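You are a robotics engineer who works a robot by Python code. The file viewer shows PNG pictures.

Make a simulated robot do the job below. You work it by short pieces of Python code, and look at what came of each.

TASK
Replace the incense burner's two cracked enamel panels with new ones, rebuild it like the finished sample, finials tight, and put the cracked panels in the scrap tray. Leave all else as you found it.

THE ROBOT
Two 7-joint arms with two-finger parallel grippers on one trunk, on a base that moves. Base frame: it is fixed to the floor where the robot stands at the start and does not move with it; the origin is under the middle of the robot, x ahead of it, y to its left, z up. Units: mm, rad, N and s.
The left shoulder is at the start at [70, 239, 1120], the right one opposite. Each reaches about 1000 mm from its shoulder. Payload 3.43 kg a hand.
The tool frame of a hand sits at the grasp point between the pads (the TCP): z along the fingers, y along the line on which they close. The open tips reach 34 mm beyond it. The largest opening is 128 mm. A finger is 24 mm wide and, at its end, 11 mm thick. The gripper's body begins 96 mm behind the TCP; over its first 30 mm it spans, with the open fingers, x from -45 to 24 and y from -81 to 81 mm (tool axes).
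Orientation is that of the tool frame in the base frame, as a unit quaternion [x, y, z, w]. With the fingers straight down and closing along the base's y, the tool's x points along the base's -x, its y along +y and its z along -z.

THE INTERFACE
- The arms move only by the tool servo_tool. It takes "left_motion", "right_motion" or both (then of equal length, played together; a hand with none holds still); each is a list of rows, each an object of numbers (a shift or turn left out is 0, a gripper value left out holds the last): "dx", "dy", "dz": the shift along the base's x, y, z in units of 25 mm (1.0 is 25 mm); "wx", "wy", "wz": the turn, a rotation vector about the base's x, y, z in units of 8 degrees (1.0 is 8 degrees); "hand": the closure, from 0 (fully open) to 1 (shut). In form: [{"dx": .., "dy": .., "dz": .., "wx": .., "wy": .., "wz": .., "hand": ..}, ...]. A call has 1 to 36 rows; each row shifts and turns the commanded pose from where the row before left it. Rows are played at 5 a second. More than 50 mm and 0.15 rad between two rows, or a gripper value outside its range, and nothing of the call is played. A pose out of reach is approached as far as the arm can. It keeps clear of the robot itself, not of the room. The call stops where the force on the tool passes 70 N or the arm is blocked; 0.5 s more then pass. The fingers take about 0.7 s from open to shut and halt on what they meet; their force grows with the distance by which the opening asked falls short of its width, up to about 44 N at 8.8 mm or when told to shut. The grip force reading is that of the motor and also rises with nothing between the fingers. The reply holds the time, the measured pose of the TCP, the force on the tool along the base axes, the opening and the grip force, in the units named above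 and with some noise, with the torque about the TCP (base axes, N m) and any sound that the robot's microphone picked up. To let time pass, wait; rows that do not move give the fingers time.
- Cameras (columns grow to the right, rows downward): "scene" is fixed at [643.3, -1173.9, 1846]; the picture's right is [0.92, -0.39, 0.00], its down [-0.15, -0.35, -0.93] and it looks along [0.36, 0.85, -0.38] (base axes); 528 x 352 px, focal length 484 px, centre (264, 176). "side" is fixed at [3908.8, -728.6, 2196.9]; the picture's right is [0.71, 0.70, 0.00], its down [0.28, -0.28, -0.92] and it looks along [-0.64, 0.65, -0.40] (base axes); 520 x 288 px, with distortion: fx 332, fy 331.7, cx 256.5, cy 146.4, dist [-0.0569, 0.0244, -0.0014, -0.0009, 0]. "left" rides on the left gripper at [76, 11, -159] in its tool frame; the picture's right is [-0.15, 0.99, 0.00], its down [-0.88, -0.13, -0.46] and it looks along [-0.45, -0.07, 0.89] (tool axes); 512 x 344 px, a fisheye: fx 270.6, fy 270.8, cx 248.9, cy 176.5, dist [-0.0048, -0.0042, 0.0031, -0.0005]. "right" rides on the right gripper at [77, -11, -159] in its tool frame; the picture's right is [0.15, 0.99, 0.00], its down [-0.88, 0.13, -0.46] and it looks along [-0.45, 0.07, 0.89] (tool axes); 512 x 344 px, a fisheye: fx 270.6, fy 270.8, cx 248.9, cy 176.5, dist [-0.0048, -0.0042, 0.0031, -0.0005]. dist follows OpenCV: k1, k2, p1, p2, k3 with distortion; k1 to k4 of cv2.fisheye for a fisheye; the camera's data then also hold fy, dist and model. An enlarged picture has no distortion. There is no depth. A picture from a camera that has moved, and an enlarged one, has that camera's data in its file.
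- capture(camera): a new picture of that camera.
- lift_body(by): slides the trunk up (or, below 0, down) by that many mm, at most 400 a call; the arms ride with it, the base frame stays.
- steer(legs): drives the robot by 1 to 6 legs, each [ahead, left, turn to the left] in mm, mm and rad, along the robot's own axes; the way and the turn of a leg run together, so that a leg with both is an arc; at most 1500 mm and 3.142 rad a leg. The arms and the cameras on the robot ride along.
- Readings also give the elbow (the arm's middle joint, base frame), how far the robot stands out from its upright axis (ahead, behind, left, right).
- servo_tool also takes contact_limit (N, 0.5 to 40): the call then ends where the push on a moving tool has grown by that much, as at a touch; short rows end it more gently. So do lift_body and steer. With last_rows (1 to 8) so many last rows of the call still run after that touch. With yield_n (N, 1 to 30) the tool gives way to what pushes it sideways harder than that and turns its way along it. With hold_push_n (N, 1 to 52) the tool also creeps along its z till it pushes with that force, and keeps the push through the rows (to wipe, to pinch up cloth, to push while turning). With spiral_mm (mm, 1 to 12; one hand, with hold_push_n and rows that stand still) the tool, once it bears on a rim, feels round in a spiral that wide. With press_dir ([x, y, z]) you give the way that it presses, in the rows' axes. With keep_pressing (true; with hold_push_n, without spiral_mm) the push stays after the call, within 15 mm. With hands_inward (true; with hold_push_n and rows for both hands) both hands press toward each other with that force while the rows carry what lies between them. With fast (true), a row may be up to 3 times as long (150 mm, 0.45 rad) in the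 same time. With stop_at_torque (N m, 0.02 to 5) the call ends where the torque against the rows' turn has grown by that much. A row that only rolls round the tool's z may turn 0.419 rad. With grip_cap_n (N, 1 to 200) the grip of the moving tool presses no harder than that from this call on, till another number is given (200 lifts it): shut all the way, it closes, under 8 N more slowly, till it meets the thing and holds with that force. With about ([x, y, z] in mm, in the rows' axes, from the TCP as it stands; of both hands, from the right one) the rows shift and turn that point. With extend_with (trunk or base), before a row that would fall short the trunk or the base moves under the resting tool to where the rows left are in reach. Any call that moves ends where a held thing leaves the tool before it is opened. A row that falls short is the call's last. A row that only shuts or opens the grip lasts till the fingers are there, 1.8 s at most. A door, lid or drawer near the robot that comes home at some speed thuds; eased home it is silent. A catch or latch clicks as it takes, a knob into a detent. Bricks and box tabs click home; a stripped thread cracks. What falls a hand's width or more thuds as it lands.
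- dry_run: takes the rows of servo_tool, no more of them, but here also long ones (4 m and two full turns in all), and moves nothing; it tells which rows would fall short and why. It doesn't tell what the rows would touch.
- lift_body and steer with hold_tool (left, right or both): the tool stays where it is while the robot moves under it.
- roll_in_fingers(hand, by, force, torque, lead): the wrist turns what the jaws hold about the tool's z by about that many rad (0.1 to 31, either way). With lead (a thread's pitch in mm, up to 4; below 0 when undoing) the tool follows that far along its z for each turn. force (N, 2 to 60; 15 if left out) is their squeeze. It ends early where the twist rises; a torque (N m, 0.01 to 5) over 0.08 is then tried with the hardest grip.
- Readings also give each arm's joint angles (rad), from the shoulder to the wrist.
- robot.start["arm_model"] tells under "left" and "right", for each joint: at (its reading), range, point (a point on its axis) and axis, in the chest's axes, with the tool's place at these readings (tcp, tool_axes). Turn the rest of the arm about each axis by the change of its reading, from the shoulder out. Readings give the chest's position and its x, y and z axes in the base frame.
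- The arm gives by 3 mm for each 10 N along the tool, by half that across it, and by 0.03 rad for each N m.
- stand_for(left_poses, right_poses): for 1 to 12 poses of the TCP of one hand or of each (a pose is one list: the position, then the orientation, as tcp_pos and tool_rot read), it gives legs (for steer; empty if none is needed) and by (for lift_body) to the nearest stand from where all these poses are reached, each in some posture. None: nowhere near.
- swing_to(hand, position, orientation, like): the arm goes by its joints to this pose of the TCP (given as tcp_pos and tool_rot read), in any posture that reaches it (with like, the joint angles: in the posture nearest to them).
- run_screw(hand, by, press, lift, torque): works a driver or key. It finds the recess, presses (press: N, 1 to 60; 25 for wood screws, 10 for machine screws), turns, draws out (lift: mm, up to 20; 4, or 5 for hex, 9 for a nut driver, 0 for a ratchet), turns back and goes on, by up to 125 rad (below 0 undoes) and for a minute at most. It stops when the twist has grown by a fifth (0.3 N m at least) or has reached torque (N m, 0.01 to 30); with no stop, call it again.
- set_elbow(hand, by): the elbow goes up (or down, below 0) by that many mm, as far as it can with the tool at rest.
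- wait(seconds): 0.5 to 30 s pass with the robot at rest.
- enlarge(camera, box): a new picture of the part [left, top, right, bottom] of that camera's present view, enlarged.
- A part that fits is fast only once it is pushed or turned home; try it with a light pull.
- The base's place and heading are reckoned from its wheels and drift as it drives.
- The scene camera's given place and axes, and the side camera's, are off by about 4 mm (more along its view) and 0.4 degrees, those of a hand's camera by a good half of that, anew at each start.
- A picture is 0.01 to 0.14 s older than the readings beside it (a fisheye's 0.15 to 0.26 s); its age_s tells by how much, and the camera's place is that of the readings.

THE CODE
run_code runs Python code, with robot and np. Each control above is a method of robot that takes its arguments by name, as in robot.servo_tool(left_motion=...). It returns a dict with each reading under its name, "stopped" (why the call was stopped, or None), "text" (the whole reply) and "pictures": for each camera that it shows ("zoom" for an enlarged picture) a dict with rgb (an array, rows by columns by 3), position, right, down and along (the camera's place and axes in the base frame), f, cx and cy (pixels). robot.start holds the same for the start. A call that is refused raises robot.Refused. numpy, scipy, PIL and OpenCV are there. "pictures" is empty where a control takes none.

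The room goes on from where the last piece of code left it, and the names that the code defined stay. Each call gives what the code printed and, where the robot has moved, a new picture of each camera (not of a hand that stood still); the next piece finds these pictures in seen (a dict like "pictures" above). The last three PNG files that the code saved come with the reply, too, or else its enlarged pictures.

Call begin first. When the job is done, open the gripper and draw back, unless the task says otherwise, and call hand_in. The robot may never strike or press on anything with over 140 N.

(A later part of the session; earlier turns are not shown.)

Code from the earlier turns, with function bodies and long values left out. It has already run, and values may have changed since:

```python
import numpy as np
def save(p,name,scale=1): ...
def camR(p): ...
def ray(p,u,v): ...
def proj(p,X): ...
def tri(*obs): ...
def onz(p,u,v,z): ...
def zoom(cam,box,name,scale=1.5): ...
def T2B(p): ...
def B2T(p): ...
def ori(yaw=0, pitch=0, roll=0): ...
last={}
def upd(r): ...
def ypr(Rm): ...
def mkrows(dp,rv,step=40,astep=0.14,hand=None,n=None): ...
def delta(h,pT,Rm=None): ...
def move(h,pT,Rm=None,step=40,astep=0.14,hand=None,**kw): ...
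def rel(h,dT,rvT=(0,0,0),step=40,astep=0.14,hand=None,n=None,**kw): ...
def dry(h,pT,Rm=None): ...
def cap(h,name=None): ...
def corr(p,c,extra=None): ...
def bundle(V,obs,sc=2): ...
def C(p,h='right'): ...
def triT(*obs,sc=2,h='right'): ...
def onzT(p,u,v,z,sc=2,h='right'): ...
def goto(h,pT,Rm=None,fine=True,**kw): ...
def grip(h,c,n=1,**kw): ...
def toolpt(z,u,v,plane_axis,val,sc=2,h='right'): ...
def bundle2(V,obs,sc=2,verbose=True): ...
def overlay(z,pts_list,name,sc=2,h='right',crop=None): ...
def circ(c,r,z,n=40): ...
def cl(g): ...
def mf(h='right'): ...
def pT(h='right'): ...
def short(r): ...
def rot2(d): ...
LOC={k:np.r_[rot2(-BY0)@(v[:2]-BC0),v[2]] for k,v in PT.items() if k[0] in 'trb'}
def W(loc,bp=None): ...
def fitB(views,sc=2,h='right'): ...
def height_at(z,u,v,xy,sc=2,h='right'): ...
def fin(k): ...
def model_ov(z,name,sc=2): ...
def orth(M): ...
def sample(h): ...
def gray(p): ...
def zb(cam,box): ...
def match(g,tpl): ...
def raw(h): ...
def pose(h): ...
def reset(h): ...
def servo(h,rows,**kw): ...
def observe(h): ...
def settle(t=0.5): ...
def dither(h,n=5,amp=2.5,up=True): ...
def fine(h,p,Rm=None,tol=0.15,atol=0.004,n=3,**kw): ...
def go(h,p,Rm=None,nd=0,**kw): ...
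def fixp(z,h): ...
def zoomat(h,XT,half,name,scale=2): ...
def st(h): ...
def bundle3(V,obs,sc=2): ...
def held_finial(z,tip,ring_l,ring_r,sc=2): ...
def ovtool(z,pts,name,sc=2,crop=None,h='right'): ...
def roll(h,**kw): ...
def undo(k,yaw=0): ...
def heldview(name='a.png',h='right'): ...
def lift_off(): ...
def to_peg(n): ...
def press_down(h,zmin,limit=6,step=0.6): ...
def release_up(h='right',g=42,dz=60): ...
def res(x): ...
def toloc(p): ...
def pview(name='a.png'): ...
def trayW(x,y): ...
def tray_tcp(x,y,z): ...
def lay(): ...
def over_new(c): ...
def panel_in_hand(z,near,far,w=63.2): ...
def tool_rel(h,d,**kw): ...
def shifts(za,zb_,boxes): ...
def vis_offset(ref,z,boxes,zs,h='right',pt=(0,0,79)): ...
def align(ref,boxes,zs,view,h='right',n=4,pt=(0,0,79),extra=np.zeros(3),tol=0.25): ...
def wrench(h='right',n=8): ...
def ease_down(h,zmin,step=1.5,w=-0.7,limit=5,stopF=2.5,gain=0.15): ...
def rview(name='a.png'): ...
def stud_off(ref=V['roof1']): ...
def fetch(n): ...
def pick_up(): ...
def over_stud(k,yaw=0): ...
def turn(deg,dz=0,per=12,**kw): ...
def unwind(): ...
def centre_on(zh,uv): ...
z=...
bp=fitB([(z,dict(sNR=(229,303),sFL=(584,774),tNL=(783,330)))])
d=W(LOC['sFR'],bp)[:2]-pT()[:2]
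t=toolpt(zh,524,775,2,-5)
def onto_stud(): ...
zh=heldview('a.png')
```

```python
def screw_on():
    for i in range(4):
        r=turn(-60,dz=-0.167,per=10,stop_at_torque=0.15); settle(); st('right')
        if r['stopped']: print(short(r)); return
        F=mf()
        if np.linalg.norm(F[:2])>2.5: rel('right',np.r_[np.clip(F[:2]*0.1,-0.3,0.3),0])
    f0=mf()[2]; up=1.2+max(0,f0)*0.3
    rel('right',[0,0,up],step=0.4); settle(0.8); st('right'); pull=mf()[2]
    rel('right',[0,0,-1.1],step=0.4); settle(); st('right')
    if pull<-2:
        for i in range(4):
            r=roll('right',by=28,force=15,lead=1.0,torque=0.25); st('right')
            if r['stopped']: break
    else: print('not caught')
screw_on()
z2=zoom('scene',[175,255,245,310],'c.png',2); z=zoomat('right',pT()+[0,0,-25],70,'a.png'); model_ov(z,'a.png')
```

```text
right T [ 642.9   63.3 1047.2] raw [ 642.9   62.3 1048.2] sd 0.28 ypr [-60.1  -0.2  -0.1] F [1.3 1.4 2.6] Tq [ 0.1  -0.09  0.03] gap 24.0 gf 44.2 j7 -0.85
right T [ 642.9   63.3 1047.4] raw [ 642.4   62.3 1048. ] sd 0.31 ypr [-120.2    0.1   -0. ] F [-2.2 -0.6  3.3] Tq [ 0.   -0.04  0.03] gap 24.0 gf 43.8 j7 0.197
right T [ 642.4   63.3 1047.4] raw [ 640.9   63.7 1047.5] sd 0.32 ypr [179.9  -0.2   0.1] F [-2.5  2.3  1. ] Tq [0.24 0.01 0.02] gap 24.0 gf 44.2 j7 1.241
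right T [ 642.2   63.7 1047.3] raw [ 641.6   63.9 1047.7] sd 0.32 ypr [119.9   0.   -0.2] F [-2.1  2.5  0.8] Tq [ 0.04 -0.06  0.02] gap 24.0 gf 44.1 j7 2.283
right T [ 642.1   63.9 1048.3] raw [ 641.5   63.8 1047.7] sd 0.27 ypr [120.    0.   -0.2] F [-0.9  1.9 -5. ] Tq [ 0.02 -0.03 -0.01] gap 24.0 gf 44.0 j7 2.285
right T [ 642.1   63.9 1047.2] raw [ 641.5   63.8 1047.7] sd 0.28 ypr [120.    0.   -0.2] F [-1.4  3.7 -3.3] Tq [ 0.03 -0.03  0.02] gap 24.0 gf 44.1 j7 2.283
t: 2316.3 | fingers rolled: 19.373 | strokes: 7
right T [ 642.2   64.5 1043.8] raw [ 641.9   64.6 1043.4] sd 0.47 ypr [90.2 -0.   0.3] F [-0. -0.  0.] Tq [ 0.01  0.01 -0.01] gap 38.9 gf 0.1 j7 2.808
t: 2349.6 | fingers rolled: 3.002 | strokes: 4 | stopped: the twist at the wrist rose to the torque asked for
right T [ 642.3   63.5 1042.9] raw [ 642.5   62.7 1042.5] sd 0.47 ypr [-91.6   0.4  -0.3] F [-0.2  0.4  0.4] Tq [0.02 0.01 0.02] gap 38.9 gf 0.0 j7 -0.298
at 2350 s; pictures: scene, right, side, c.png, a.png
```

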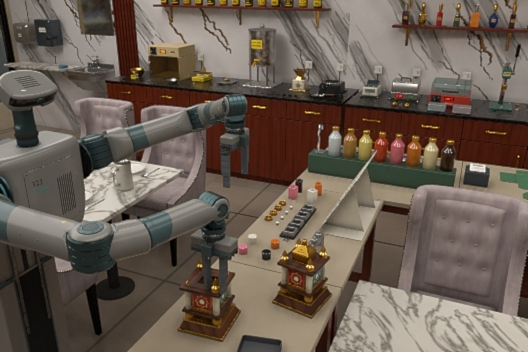

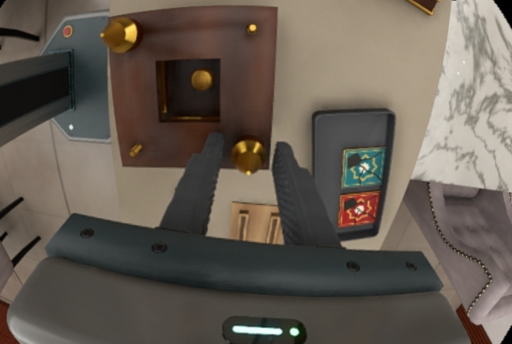

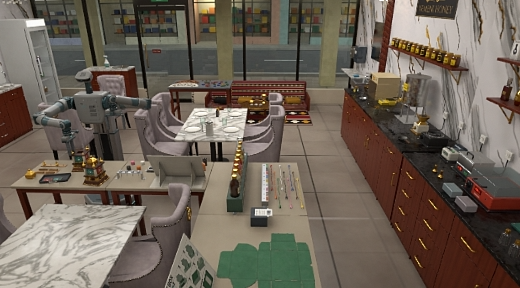

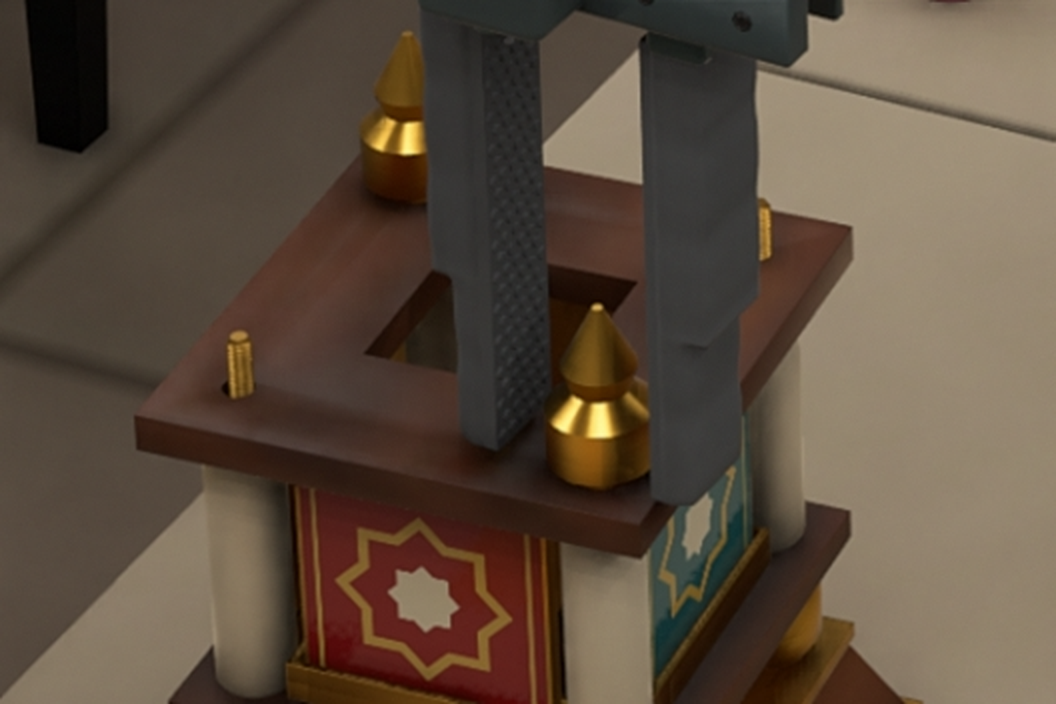

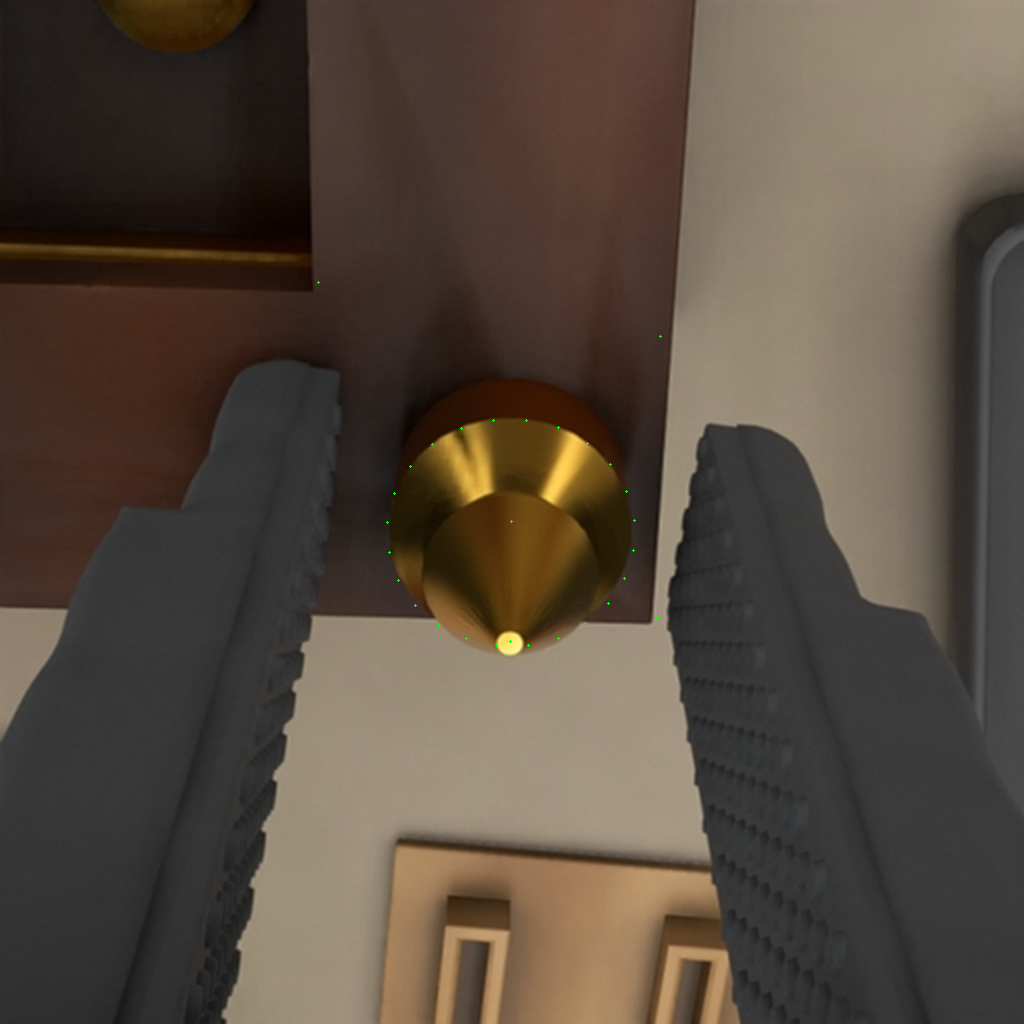

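```python
unwind(); zh=fetch(3)
```

```text
right T [ 564.5 -158.8  893.7] raw [ 564.8 -158.4  893.6] sd 0.23 ypr [0.2 0.1 0. ] F [-0.3 -0.3 -0.1] Tq [-0.01 -0.01 -0.03] gap 41.7 gf 0.0 j7 -1.908
at 2383 s; pictures: scene, right, side, b.png
```

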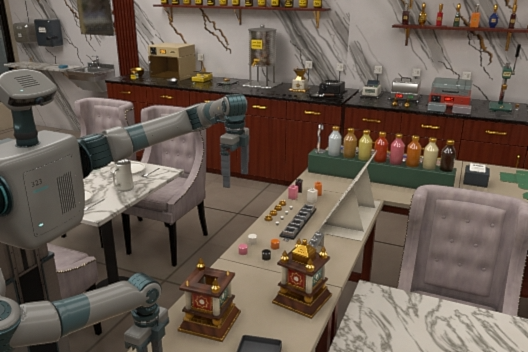

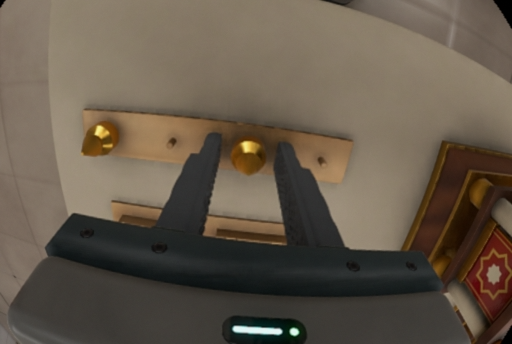

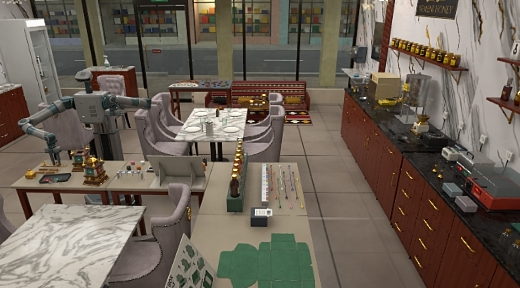

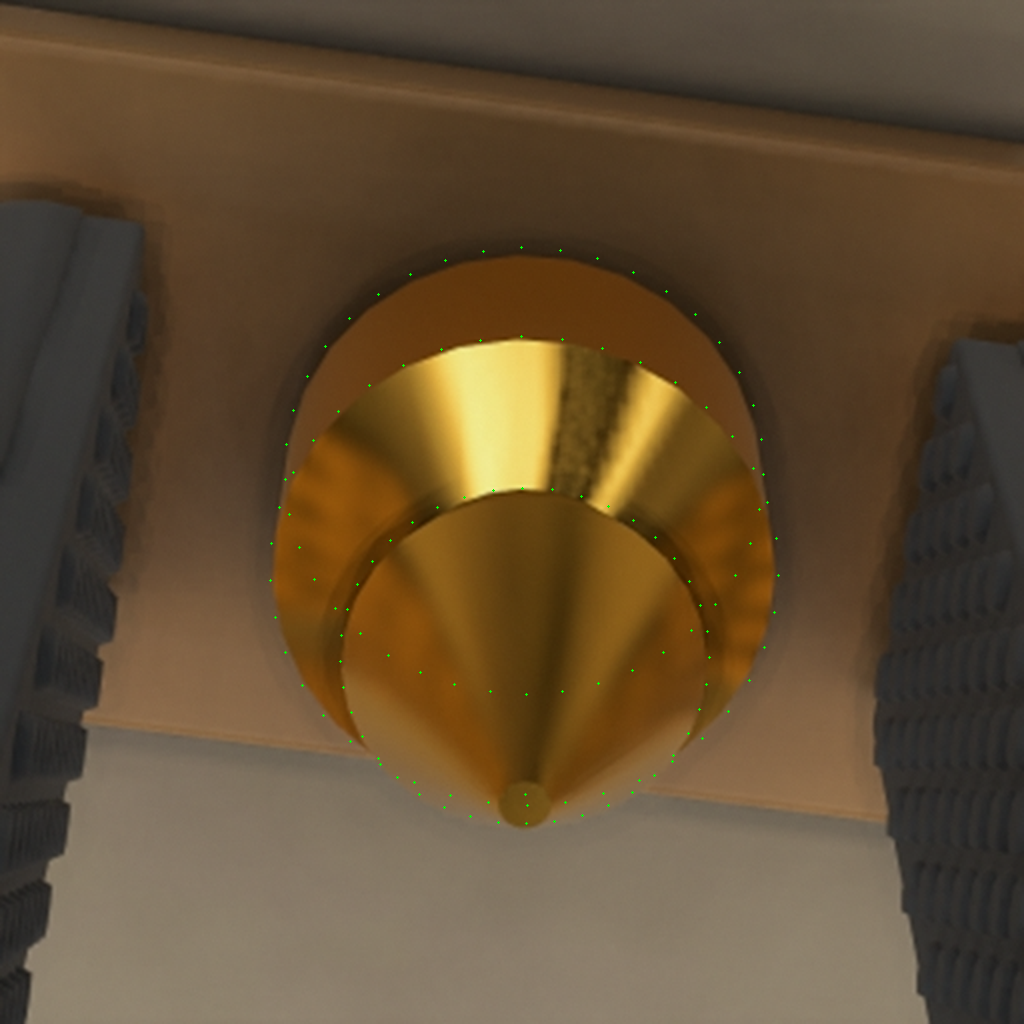

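```python
rel('right',[0.4,0,0]); settle()
if pick_up():
    over_stud('FL'); zh=heldview('a.png'); z=zoomat('right',[*W([-5,0]),1005],110,'b.png')
    overlay(z,[[W(LOC[k]) for k in LOC if k[0] in 'srhb' or k in('tNL','tFR')]],'b.png')
```

```text
right T [ 564.9 -158.8  893.7] raw [ 565.6 -158.   893.9] sd 0.24 ypr [0.2 0.1 0. ] F [-0.1  0.   0.2] Tq [-0.03 -0.    0.  ] gap 24.7 gf 44.4 j7 -1.909
right T [ 634.   155.3 1064. ] raw [ 635.   153.9 1062.8] sd 0.20 ypr [ 0.1 -0.   0.1] F [ 0.1  0.1 -0.2] Tq [0.02 0.01 0.01] gap 24.7 gf 43.7 j7 -1.899
at 2409 s; pictures: scene, right, side, a.png, b.png
```

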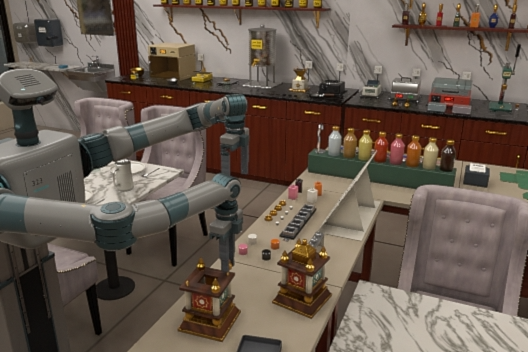

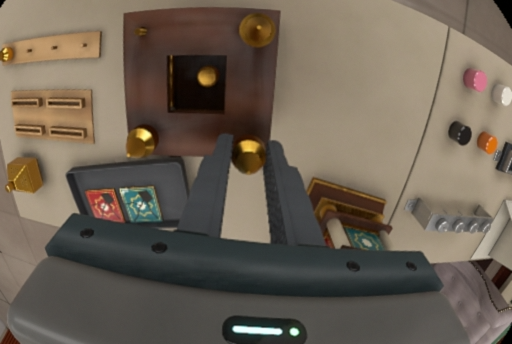

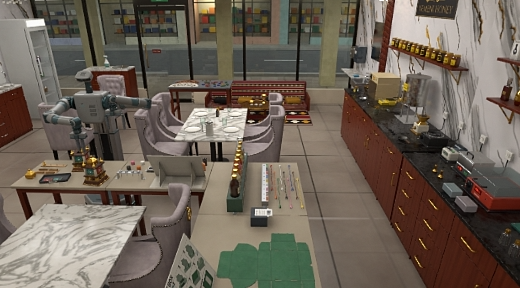

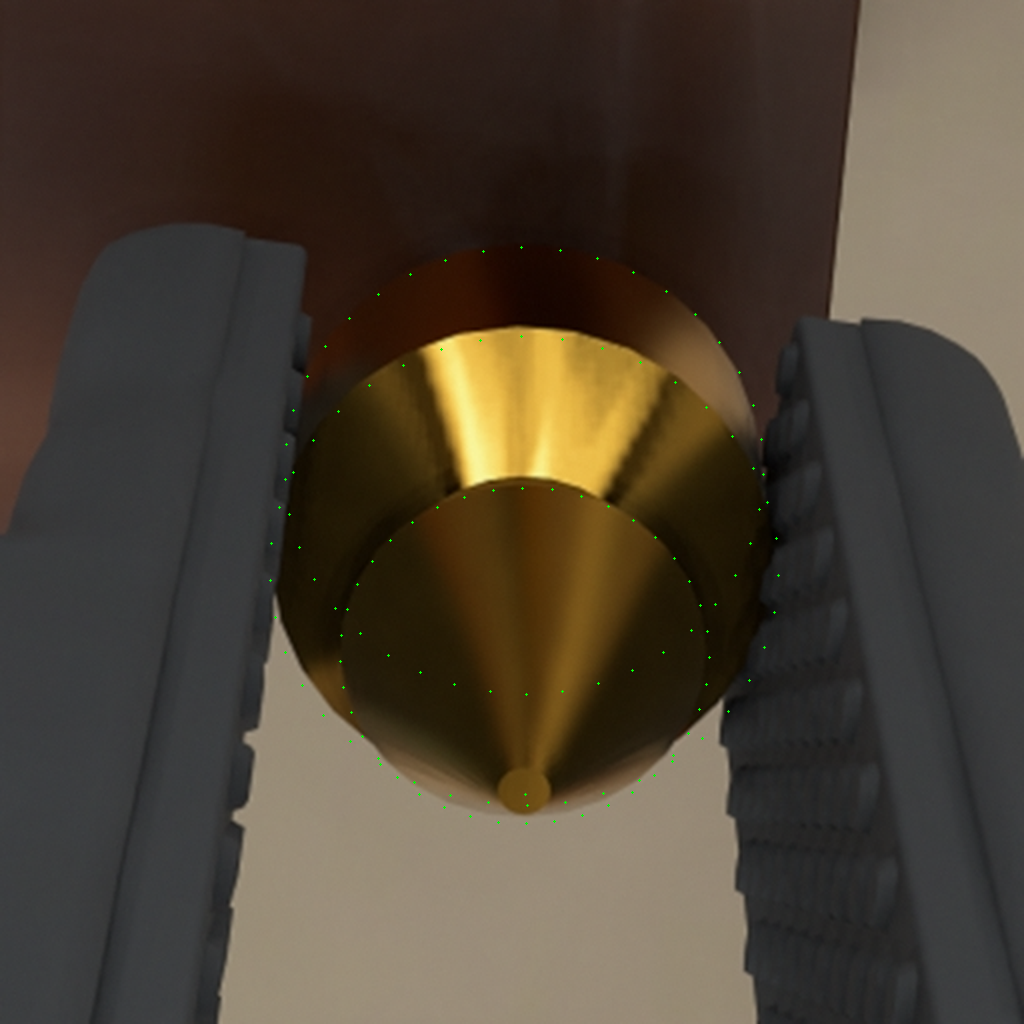

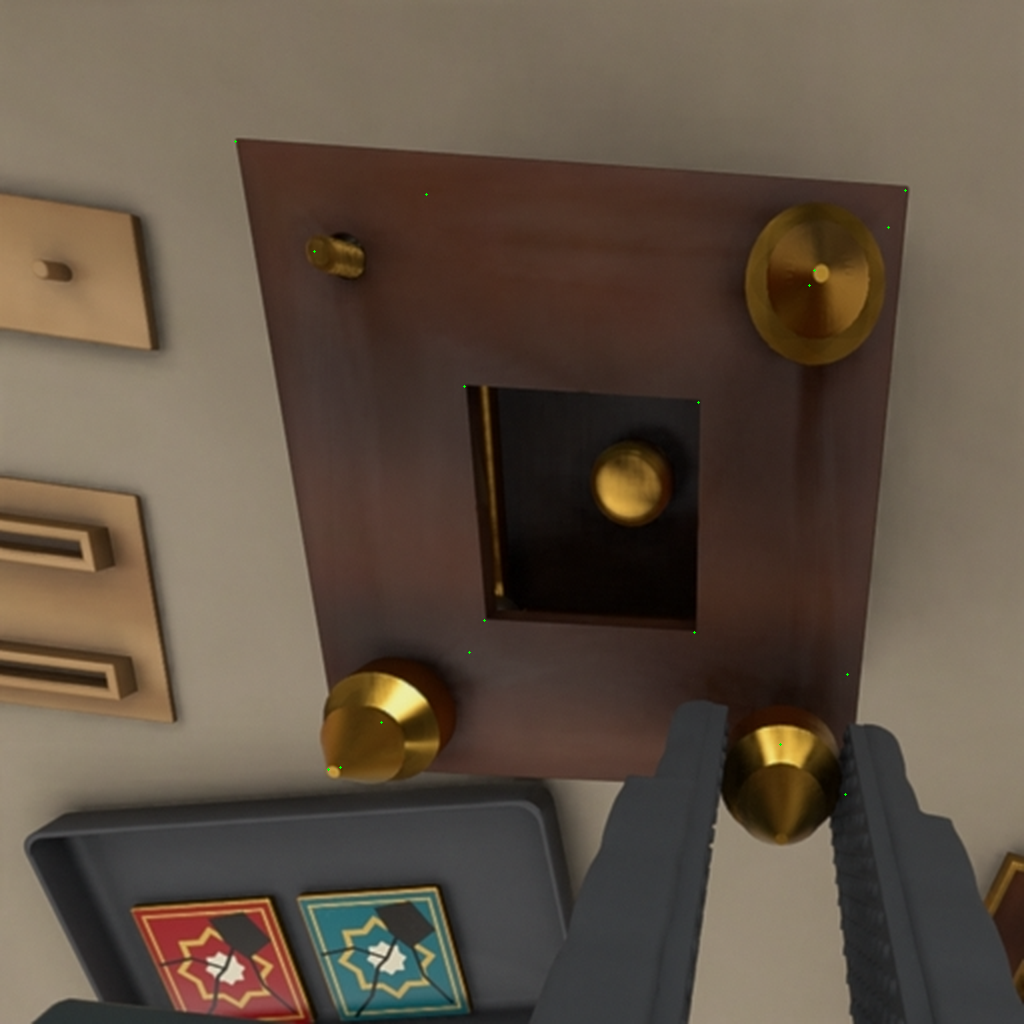

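```python
bp=fitB([(z,dict(sNR=(318,251),tFR=(334,772),tNL=(821,273)))]); d=W(LOC['sFL'],bp)[:2]-pT()[:2]; t=toolpt(zh,524,790,2,-5); print(d,t)
rel('right',[d[0]+t[0]-0.9,d[1]-t[1]-0.3,0]); settle()
ok=onto_stud(); print(ok)
if ok: screw_on()
z2=zoom('scene',[175,255,245,310],'c.png',2); z=zoomat('right',pT()+[0,0,-25],70,'a.png'); model_ov(z,'a.png')
```

```text
fit [592.46 106.39   5.15] res [ 1.5  1.4 -0.6 -1.3 -0.8 -0.5]
[0.066 0.943] [ 0.2 -0.1 -5. ]
right T [ 633.4  155.7 1062.7] raw [ 633.1  156.  1062.2] sd 0.20 ypr [ 0.1 -0.   0.1] F [ 0.6 -0.2 -0.8] Tq [ 0.    0.   -0.02] gap 24.7 gf 44.0 j7 -1.895
right T [ 633.4  155.7 1061.6] raw [ 633.2  155.9 1062.2] sd 0.19 ypr [ 0.1 -0.   0.1] F [ 0.  -0.1 -0.6] Tq [ 0.01 -0.01  0.  ] gap 24.7 gf 44.0 j7 -1.895
right T [ 633.4  155.7 1060.3] raw [ 633.9  154.3 1060.4] sd 0.19 ypr [ 0.1 -0.   0.1] F [-0.2  0.3 -0.8] Tq [ 0.03  0.02 -0.02] gap 24.7 gf 43.7 j7 -1.894
right T [ 633.5  155.5 1059.1] raw [ 634.1  153.7 1060.2] sd 0.19 ypr [ 0.1 -0.   0.1] F [ 0.2  0.1 -0.9] Tq [-0.01 -0.03 -0.01] gap 24.7 gf 43.6 j7 -1.897
right T [ 633.5  155.5 1057.8] raw [ 633.4  155.9 1057.4] sd 0.19 ypr [ 0.1 -0.   0.1] F [ 0.   0.1 -0.7] Tq [ 0.03  0.02 -0.01] gap 24.7 gf 43.8 j7 -1.895
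right T [ 633.4  155.4 1056.7] raw [ 632.3  153.9 1058.6] sd 0.18 ypr [ 0.1 -0.   0.1] F [ 0.  0. -1.] Tq [0.01 0.02 0.01] gap 24.7 gf 44.0 j7 -1.894
right T [ 633.4  155.4 1055.4] raw [ 633.9  155.3 1055.9] sd 0.19 ypr [ 0.1 -0.   0.1] F [ 1.2 -0.5  0.5] Tq [-0.01 -0.05 -0.03] gap 24.7 gf 43.7 j7 -1.892
right T [ 633.4  155.3 1054.1] raw [ 633.9  155.3 1055.8] sd 0.19 ypr [-0.  -0.1  0.2] F [1.2 0.7 2.7] Tq [ 0.04 -0.05 -0.01] gap 24.7 gf 44.1 j7 -1.892
right T [ 633.9  155.7 1054.9] raw [ 634.6  155.6 1056.9] sd 0.19 ypr [-0.  -0.   0.1] F [ 0.  -0.1 -0.5] Tq [0.01 0.02 0.01] gap 24.7 gf 43.7 j7 -1.897
right T [ 633.9  155.7 1054. ] raw [ 634.7  156.1 1056.6] sd 0.18 ypr [ 0.1 -0.   0. ] F [ 1.1 -0.7  2.8] Tq [-0.06 -0.07  0.01] gap 24.7 gf 44.0 j7 -1.897
right T [ 634.3  155.3 1054.8] raw [ 634.9  156.6 1054.6] sd 0.19 ypr [-0.  -0.2  0.1] F [ 0.1 -0.1 -0.9] Tq [-0.01 -0.03  0.01] gap 24.7 gf 43.8 j7 -1.901
right T [ 634.3  155.3 1053.6] raw [ 634.1  154.6 1054.1] sd 0.19 ypr [-0.  -0.2  0.1] F [-0.2  0.1 -1. ] Tq [0.02 0.04 0.04] gap 24.7 gf 43.9 j7 -1.899
right T [ 634.3  155.3 1052.3] raw [ 634.1  154.  1053.7] sd 0.19 ypr [-0.  -0.2  0.1] F [ 0.1 -0.  -0.8] Tq [ 0.   -0.01  0.01] gap 24.7 gf 44.1 j7 -1.899
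right T [ 634.1  155.2 1051. ] raw [ 632.9  154.6 1050.9] sd 0.18 ypr [-0. -0.  0.] F [ 0.9  0.2 -0.4] Tq [ 0.02 -0.08 -0.02] gap 24.7 gf 44.3 j7 -1.897
right T [ 634.3  155.2 1049.8] raw [ 634.5  155.1 1049.3] sd 0.18 ypr [-0.  -0.2  0.1] F [ 0.1 -0.3 -0.8] Tq [ 0.01  0.04 -0.02] gap 24.7 gf 44.7 j7 -1.899
right T [ 634.3  155.2 1048.5] raw [ 633.7  155.1 1050.3] sd 0.19 ypr [-0. -0.  0.] F [ 0.3  0.4 -0.6] Tq [-0.01  0.01  0.04] gap 24.7 gf 43.7 j7 -1.897
right T [ 634.2  155.1 1047.4] raw [ 634.4  155.2 1048.8] sd 0.18 ypr [-0. -0.  0.] F [ 1.4 -0.2 -0.8] Tq [ 0.03 -0.06  0.01] gap 24.7 gf 44.4 j7 -1.895
right T [ 634.4  155.1 1046.3] raw [ 634.4  154.8 1047.7] sd 0.18 ypr [-0.  -0.1 -0. ] F [-2.2 -0.4  2.6] Tq [-0.09  0.   -0.05] gap 24.7 gf 44.2 j7 -1.904
True
right T [ 634.3  155.  1046.5] raw [ 634.2  154.3 1047.5] sd 0.28 ypr [-60.1  -0.1   0.1] F [ 0.8 -0.3  0.7] Tq [ 0.04 -0.05  0.  ] gap 24.7 gf 43.7 j7 -0.85
right T [ 634.2  155.  1046.6] raw [ 633.8  154.5 1047.1] sd 0.31 ypr [-120.1    0.2    0.1] F [ 1.2 -1.3  0.6] Tq [-0.01 -0.05  0.  ] gap 24.7 gf 44.1 j7 0.202
right T [ 634.2  155.  1046.7] raw [ 633.6  154.9 1046.9] sd 0.32 ypr [180.  -0.   0.] F [0.5 2.4 0.7] Tq [ 0.03 -0.03 -0.01] gap 24.7 gf 43.6 j7 1.246
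right T [ 634.5  155.2 1046.9] raw [ 635.1  155.1 1047.5] sd 0.32 ypr [120.    0.1   0.1] F [-2.8  1.2  0.5] Tq [-0.01 -0.01  0.02] gap 24.7 gf 44.0 j7 2.286
right T [ 634.4  155.4 1048. ] raw [ 635.1  155.1 1047.6] sd 0.27 ypr [120.2  -0.    0. ] F [ 0.   2.4 -2.1] Tq [ 0.02 -0.03 -0.01] gap 24.7 gf 43.9 j7 2.288
right T [ 634.4  155.4 1046.9] raw [ 635.1  155.1 1047.6] sd 0.28 ypr [120.2  -0.    0. ] F [-0.2  2.  -2.3] Tq [ 0.04 -0.02  0.02] gap 24.7 gf 43.7 j7 2.288
t: 2526.6 | fingers rolled: 19.199 | strokes: 7
right T [ 634.1  153.8 1043.8] raw [ 634.6  154.4 1043.7] sd 0.47 ypr [100.4   0.6  -0.2] F [-0.1 -0.2  0. ] Tq [ 0.03  0.02 -0.01] gap 40.1 gf 0.2 j7 2.637
t: 2553.3 | fingers rolled: 2.932 | strokes: 3 | stopped: the twist at the wrist rose to the torque asked for
right T [ 634.8  153.2 1043.3] raw [ 634.9  154.  1043.4] sd 0.47 ypr [115.9   0.3  -0.1] F [ 0.1 -0.5 -0.2] Tq [ 0.02  0.04 -0.01] gap 39.8 gf 0.1 j7 2.363
at 2554 s; pictures: scene, right, side, c.png, a.png
```

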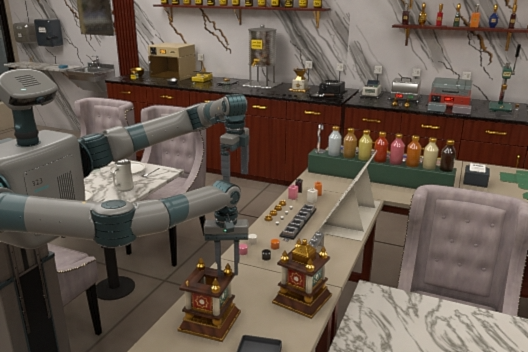

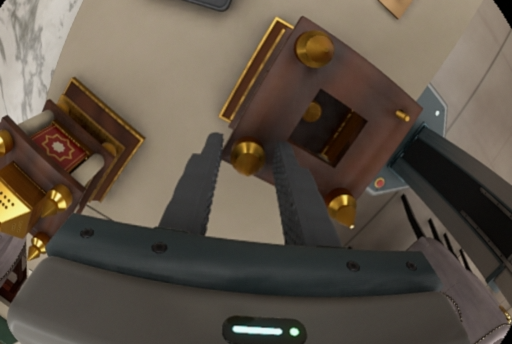

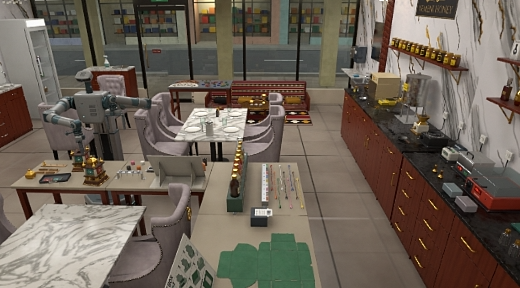

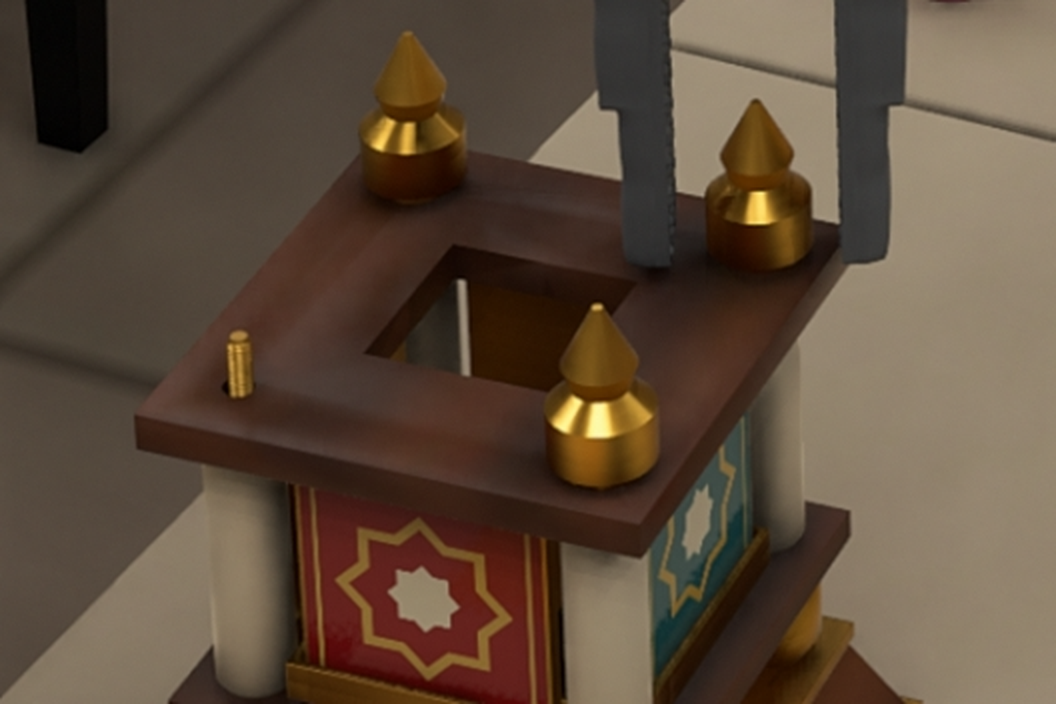

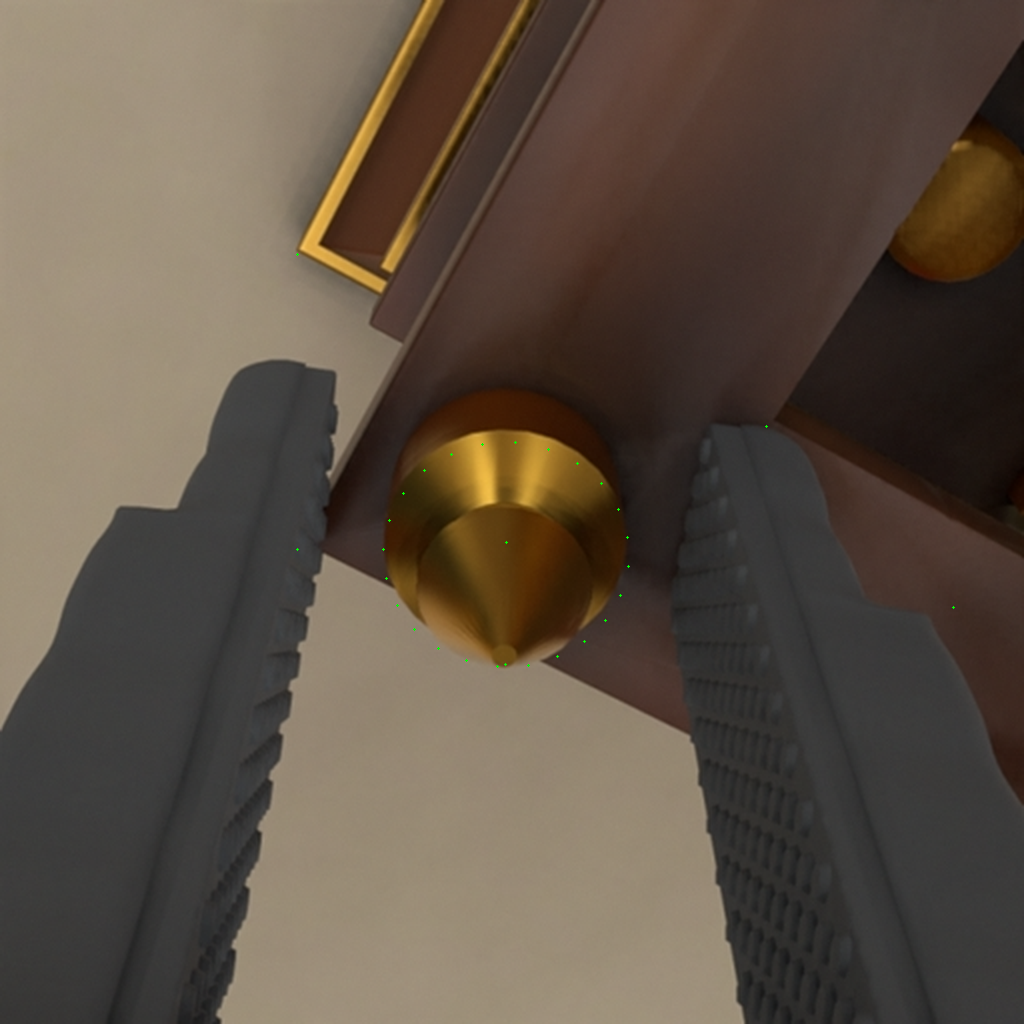

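```python
unwind(); zh=fetch(1)
```

```text
right T [ 565.9 -278.1  893.7] raw [ 564.  -279.2  892.8] sd 0.23 ypr [-0.   0.2 -0.1] F [ 0.  -0.1 -0.2] Tq [-0.01 -0.02 -0.02] gap 41.8 gf 0.0 j7 -2.112
at 2599 s; pictures: scene, right, side, b.png
```

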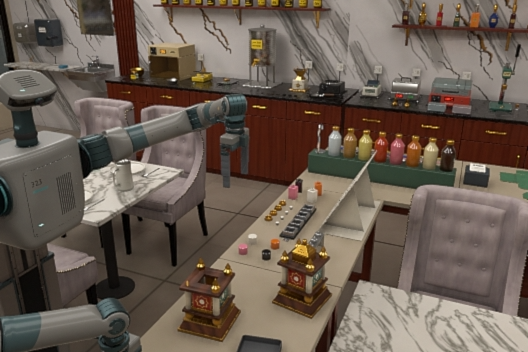

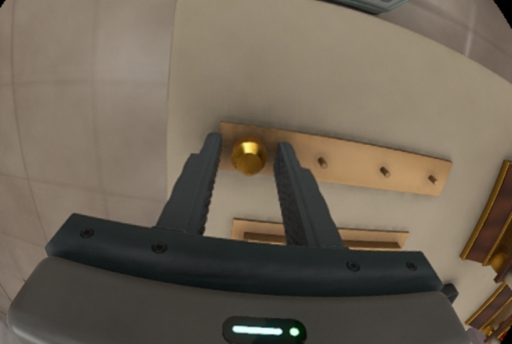

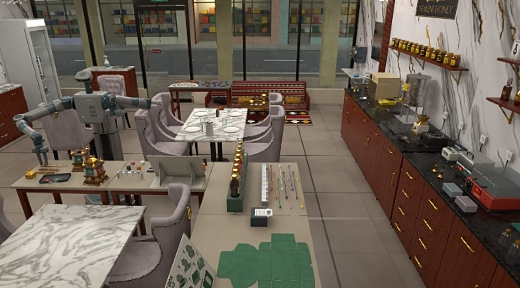

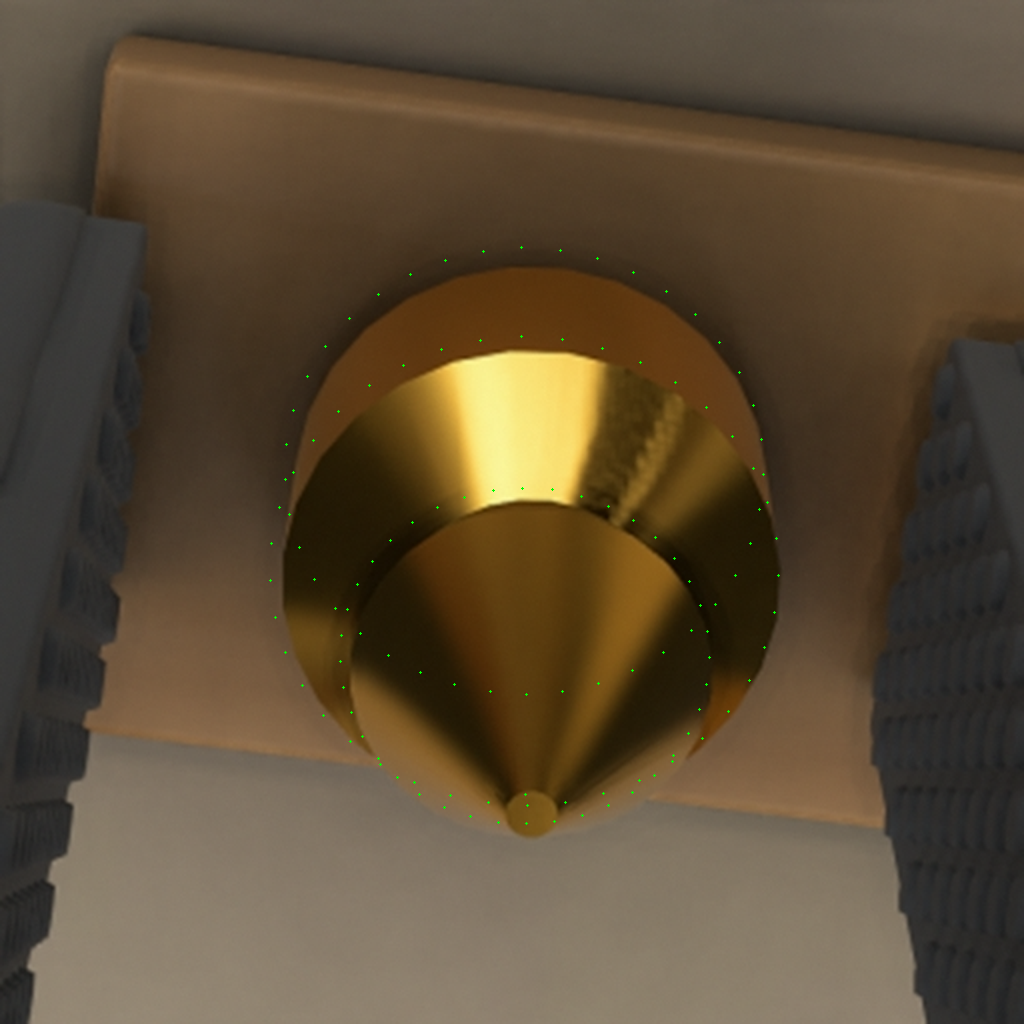

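```python
rel('right',[0.7,0.5,0]); settle()
if pick_up():
    over_stud('NR'); zh=heldview('a.png'); z=zoomat('right',[*W([-20,0]),1005],110,'b.png')
    overlay(z,[[W(LOC[k]) for k in LOC if k[0] in 'rhb' or k in('tNL','tFR','tFL','sNR')]],'b.png')
```

```text
right T [ 566.6 -277.6  893.7] raw [ 566.7 -278.6  894. ] sd 0.24 ypr [-0.   0.1 -0.2] F [ 0.1 -0.1 -0. ] Tq [-0.    0.01  0.03] gap 24.8 gf 44.6 j7 -2.114
right T [ 550.8   55.6 1064. ] raw [ 550.    54.3 1063.5] sd 0.20 ypr [-0.  -0.1 -0.2] F [ 0.2  0.5 -1. ] Tq [-0.    0.01 -0.03] gap 24.9 gf 43.7 j7 -1.618
at 2627 s; pictures: scene, right, side, a.png, b.png
```

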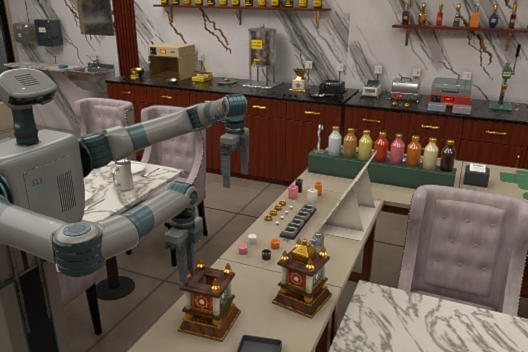

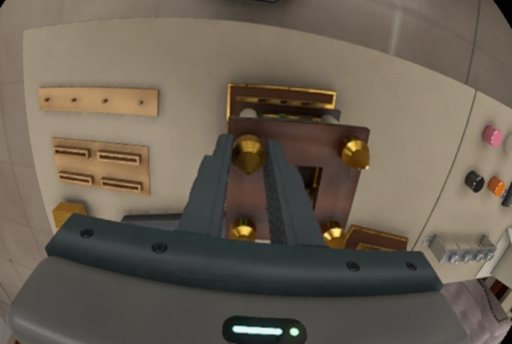

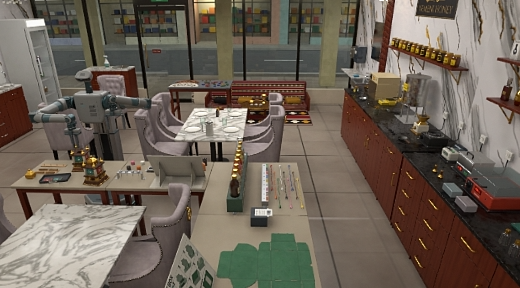

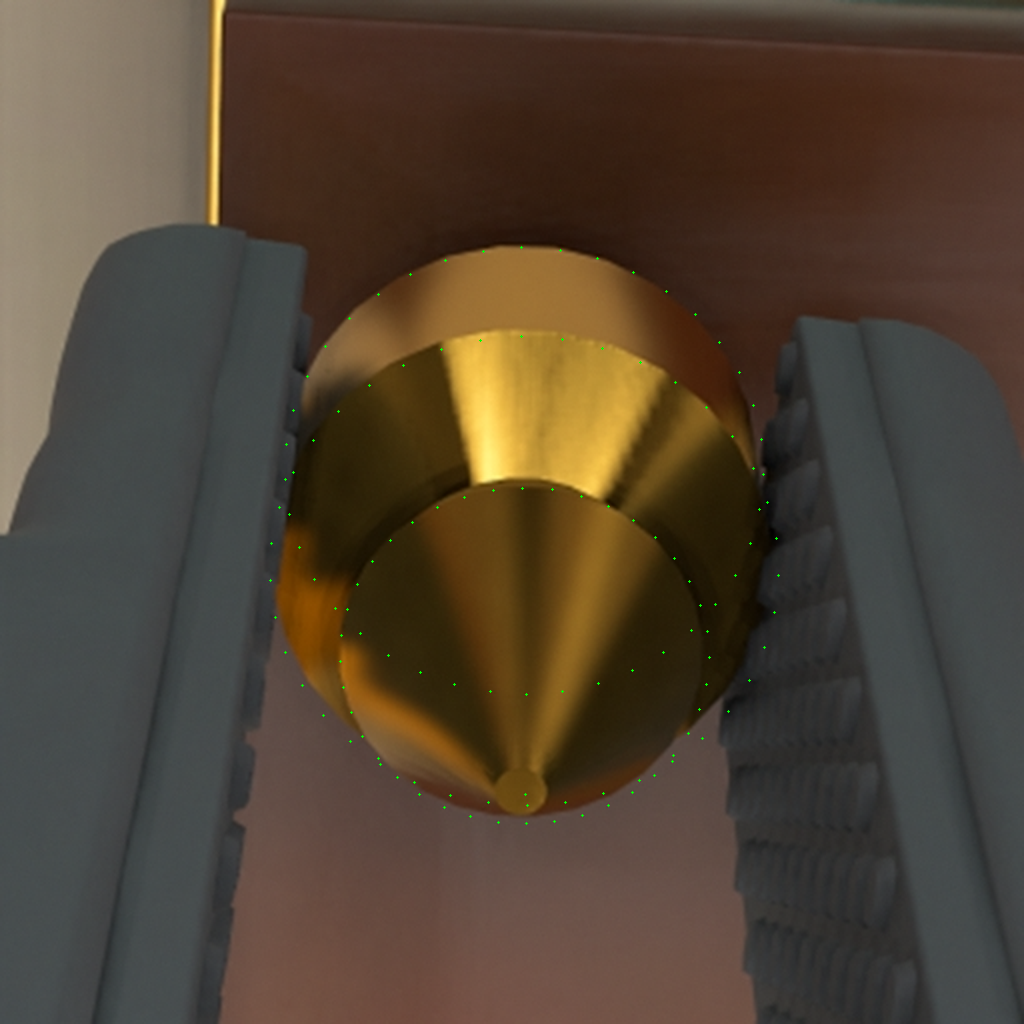

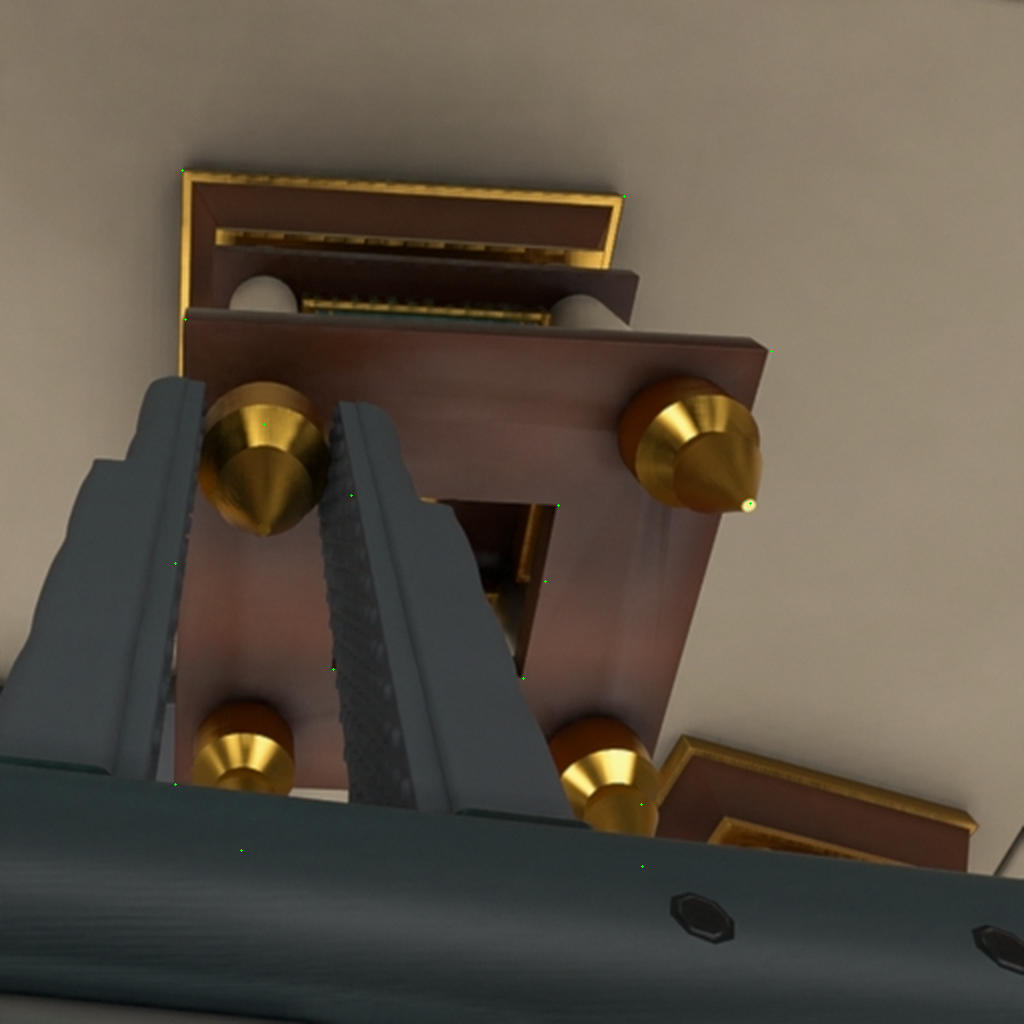

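```python
print(st('right'))
print(pT('right'))
```

```text
right T [ 550.8   55.6 1064. ] raw [ 550.    54.3 1063.5] sd 0.20 ypr [-0.  -0.1 -0.2] F [ 0.2  0.5 -1. ] Tq [-0.    0.01 -0.03] gap 24.9 gf 43.7 j7 -1.618
None
[ 550.805   55.615 1064.   ]
at 2627 s; pictures: none, as the robot has not moved
```

```python
rel('right',[-0.3,0,0]); settle()
ok=onto_stud(); print(ok); st('right')
```

```text
right T [ 550.3   55.5 1062.7] raw [ 549.5   55.  1063. ] sd 0.19 ypr [-0.  -0.1 -0.2] F [-0.  -0.1 -0.8] Tq [ 0.   -0.03 -0.01] gap 24.9 gf 43.9 j7 -1.616
right T [ 550.3   55.5 1061.4] raw [ 549.8   55.8 1062.8] sd 0.20 ypr [-0.  -0.1 -0.2] F [ 0.1  0.2 -0.7] Tq [-0.02  0.02 -0.01] gap 24.9 gf 44.1 j7 -1.618
right T [ 550.4   55.4 1060.3] raw [ 550.    54.3 1060.5] sd 0.19 ypr [-0.  -0.1 -0.2] F [-0.6  0.2 -0.8] Tq [-0.01  0.02  0.  ] gap 24.9 gf 43.6 j7 -1.618
right T [ 550.4   55.4 1059. ] raw [ 550.4   55.3 1059.6] sd 0.20 ypr [-0.  -0.1 -0.2] F [-0.   0.3 -0.7] Tq [-0.01 -0.    0.  ] gap 24.9 gf 43.9 j7 -1.618
right T [ 550.5   55.3 1057.7] raw [ 551.2   55.2 1057.8] sd 0.19 ypr [-0.  -0.1 -0.2] F [ 0.2  0.1 -0.6] Tq [-0.01 -0.01 -0.01] gap 24.9 gf 43.7 j7 -1.621
right T [ 550.5   55.3 1056.4] raw [ 549.5   56.1 1056.4] sd 0.20 ypr [-0.  -0.1 -0.2] F [ 0.4  0.2 -1. ] Tq [ 0.03  0.03 -0.03] gap 24.9 gf 43.8 j7 -1.616
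right T [ 550.4   55.2 1055.1] raw [ 549.9   55.4 1055.4] sd 0.19 ypr [-0. -0.  0.] F [ 0.2  0.4 -0.8] Tq [-0.    0.03  0.02] gap 24.9 gf 44.2 j7 -1.616
right T [ 550.4   55.2 1053.8] raw [ 550.4   55.3 1055.2] sd 0.19 ypr [-0. -0.  0.] F [-0.5  0.4 -0.6] Tq [0.03 0.04 0.02] gap 24.9 gf 44.0 j7 -1.62
right T [ 550.4   55.2 1052.6] raw [ 550.2   55.2 1054.5] sd 0.19 ypr [-0.  -0.2 -0.1] F [-1.8  0.8  0.4] Tq [0.03 0.08 0.03] gap 24.9 gf 43.8 j7 -1.623
right T [ 550.    55.4 1051.4] raw [ 549.2   55.3 1052.2] sd 0.18 ypr [-0.1 -0.1 -0. ] F [ 0.9 -0.3 -0.4] Tq [-0.02 -0.01  0.  ] gap 24.9 gf 44.6 j7 -1.614
right T [ 550.1   55.5 1050.1] raw [ 549.4   56.5 1049.6] sd 0.18 ypr [-0.1 -0.3  0. ] F [ 0.2  0.  -0.7] Tq [ 0.04 -0.01  0.02] gap 24.9 gf 43.9 j7 -1.616
right T [ 550.1   55.5 1048.8] raw [ 550.8   56.  1049.6] sd 0.19 ypr [-0.  -0.1 -0.2] F [ 1.1 -0.2 -0.7] Tq [-0.05 -0.04 -0.02] gap 24.9 gf 44.2 j7 -1.614
right T [ 550.3   55.4 1047.7] raw [ 550.8   54.2 1048.3] sd 0.19 ypr [-0.1 -0.   0.1] F [ 1.2  2.6 -0.8] Tq [ 0.1  -0.02  0.  ] gap 24.9 gf 43.9 j7 -1.616
right T [ 550.5   55.7 1046.4] raw [ 550.8   54.2 1048.3] sd 0.19 ypr [-0.1 -0.   0.1] F [-1.3  1.2  2.6] Tq [ 0.1   0.   -0.02] gap 24.9 gf 43.9 j7 -1.62
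True
right T [ 550.3   55.7 1046.7] raw [ 550.8   54.2 1048.3] sd 0.18 ypr [-0.1 -0.   0.1] F [0.1 1.6 2.5] Tq [0.11 0.02 0.  ] gap 24.9 gf 43.9 j7 -1.618
at 2655 s; pictures: scene, right, side
```

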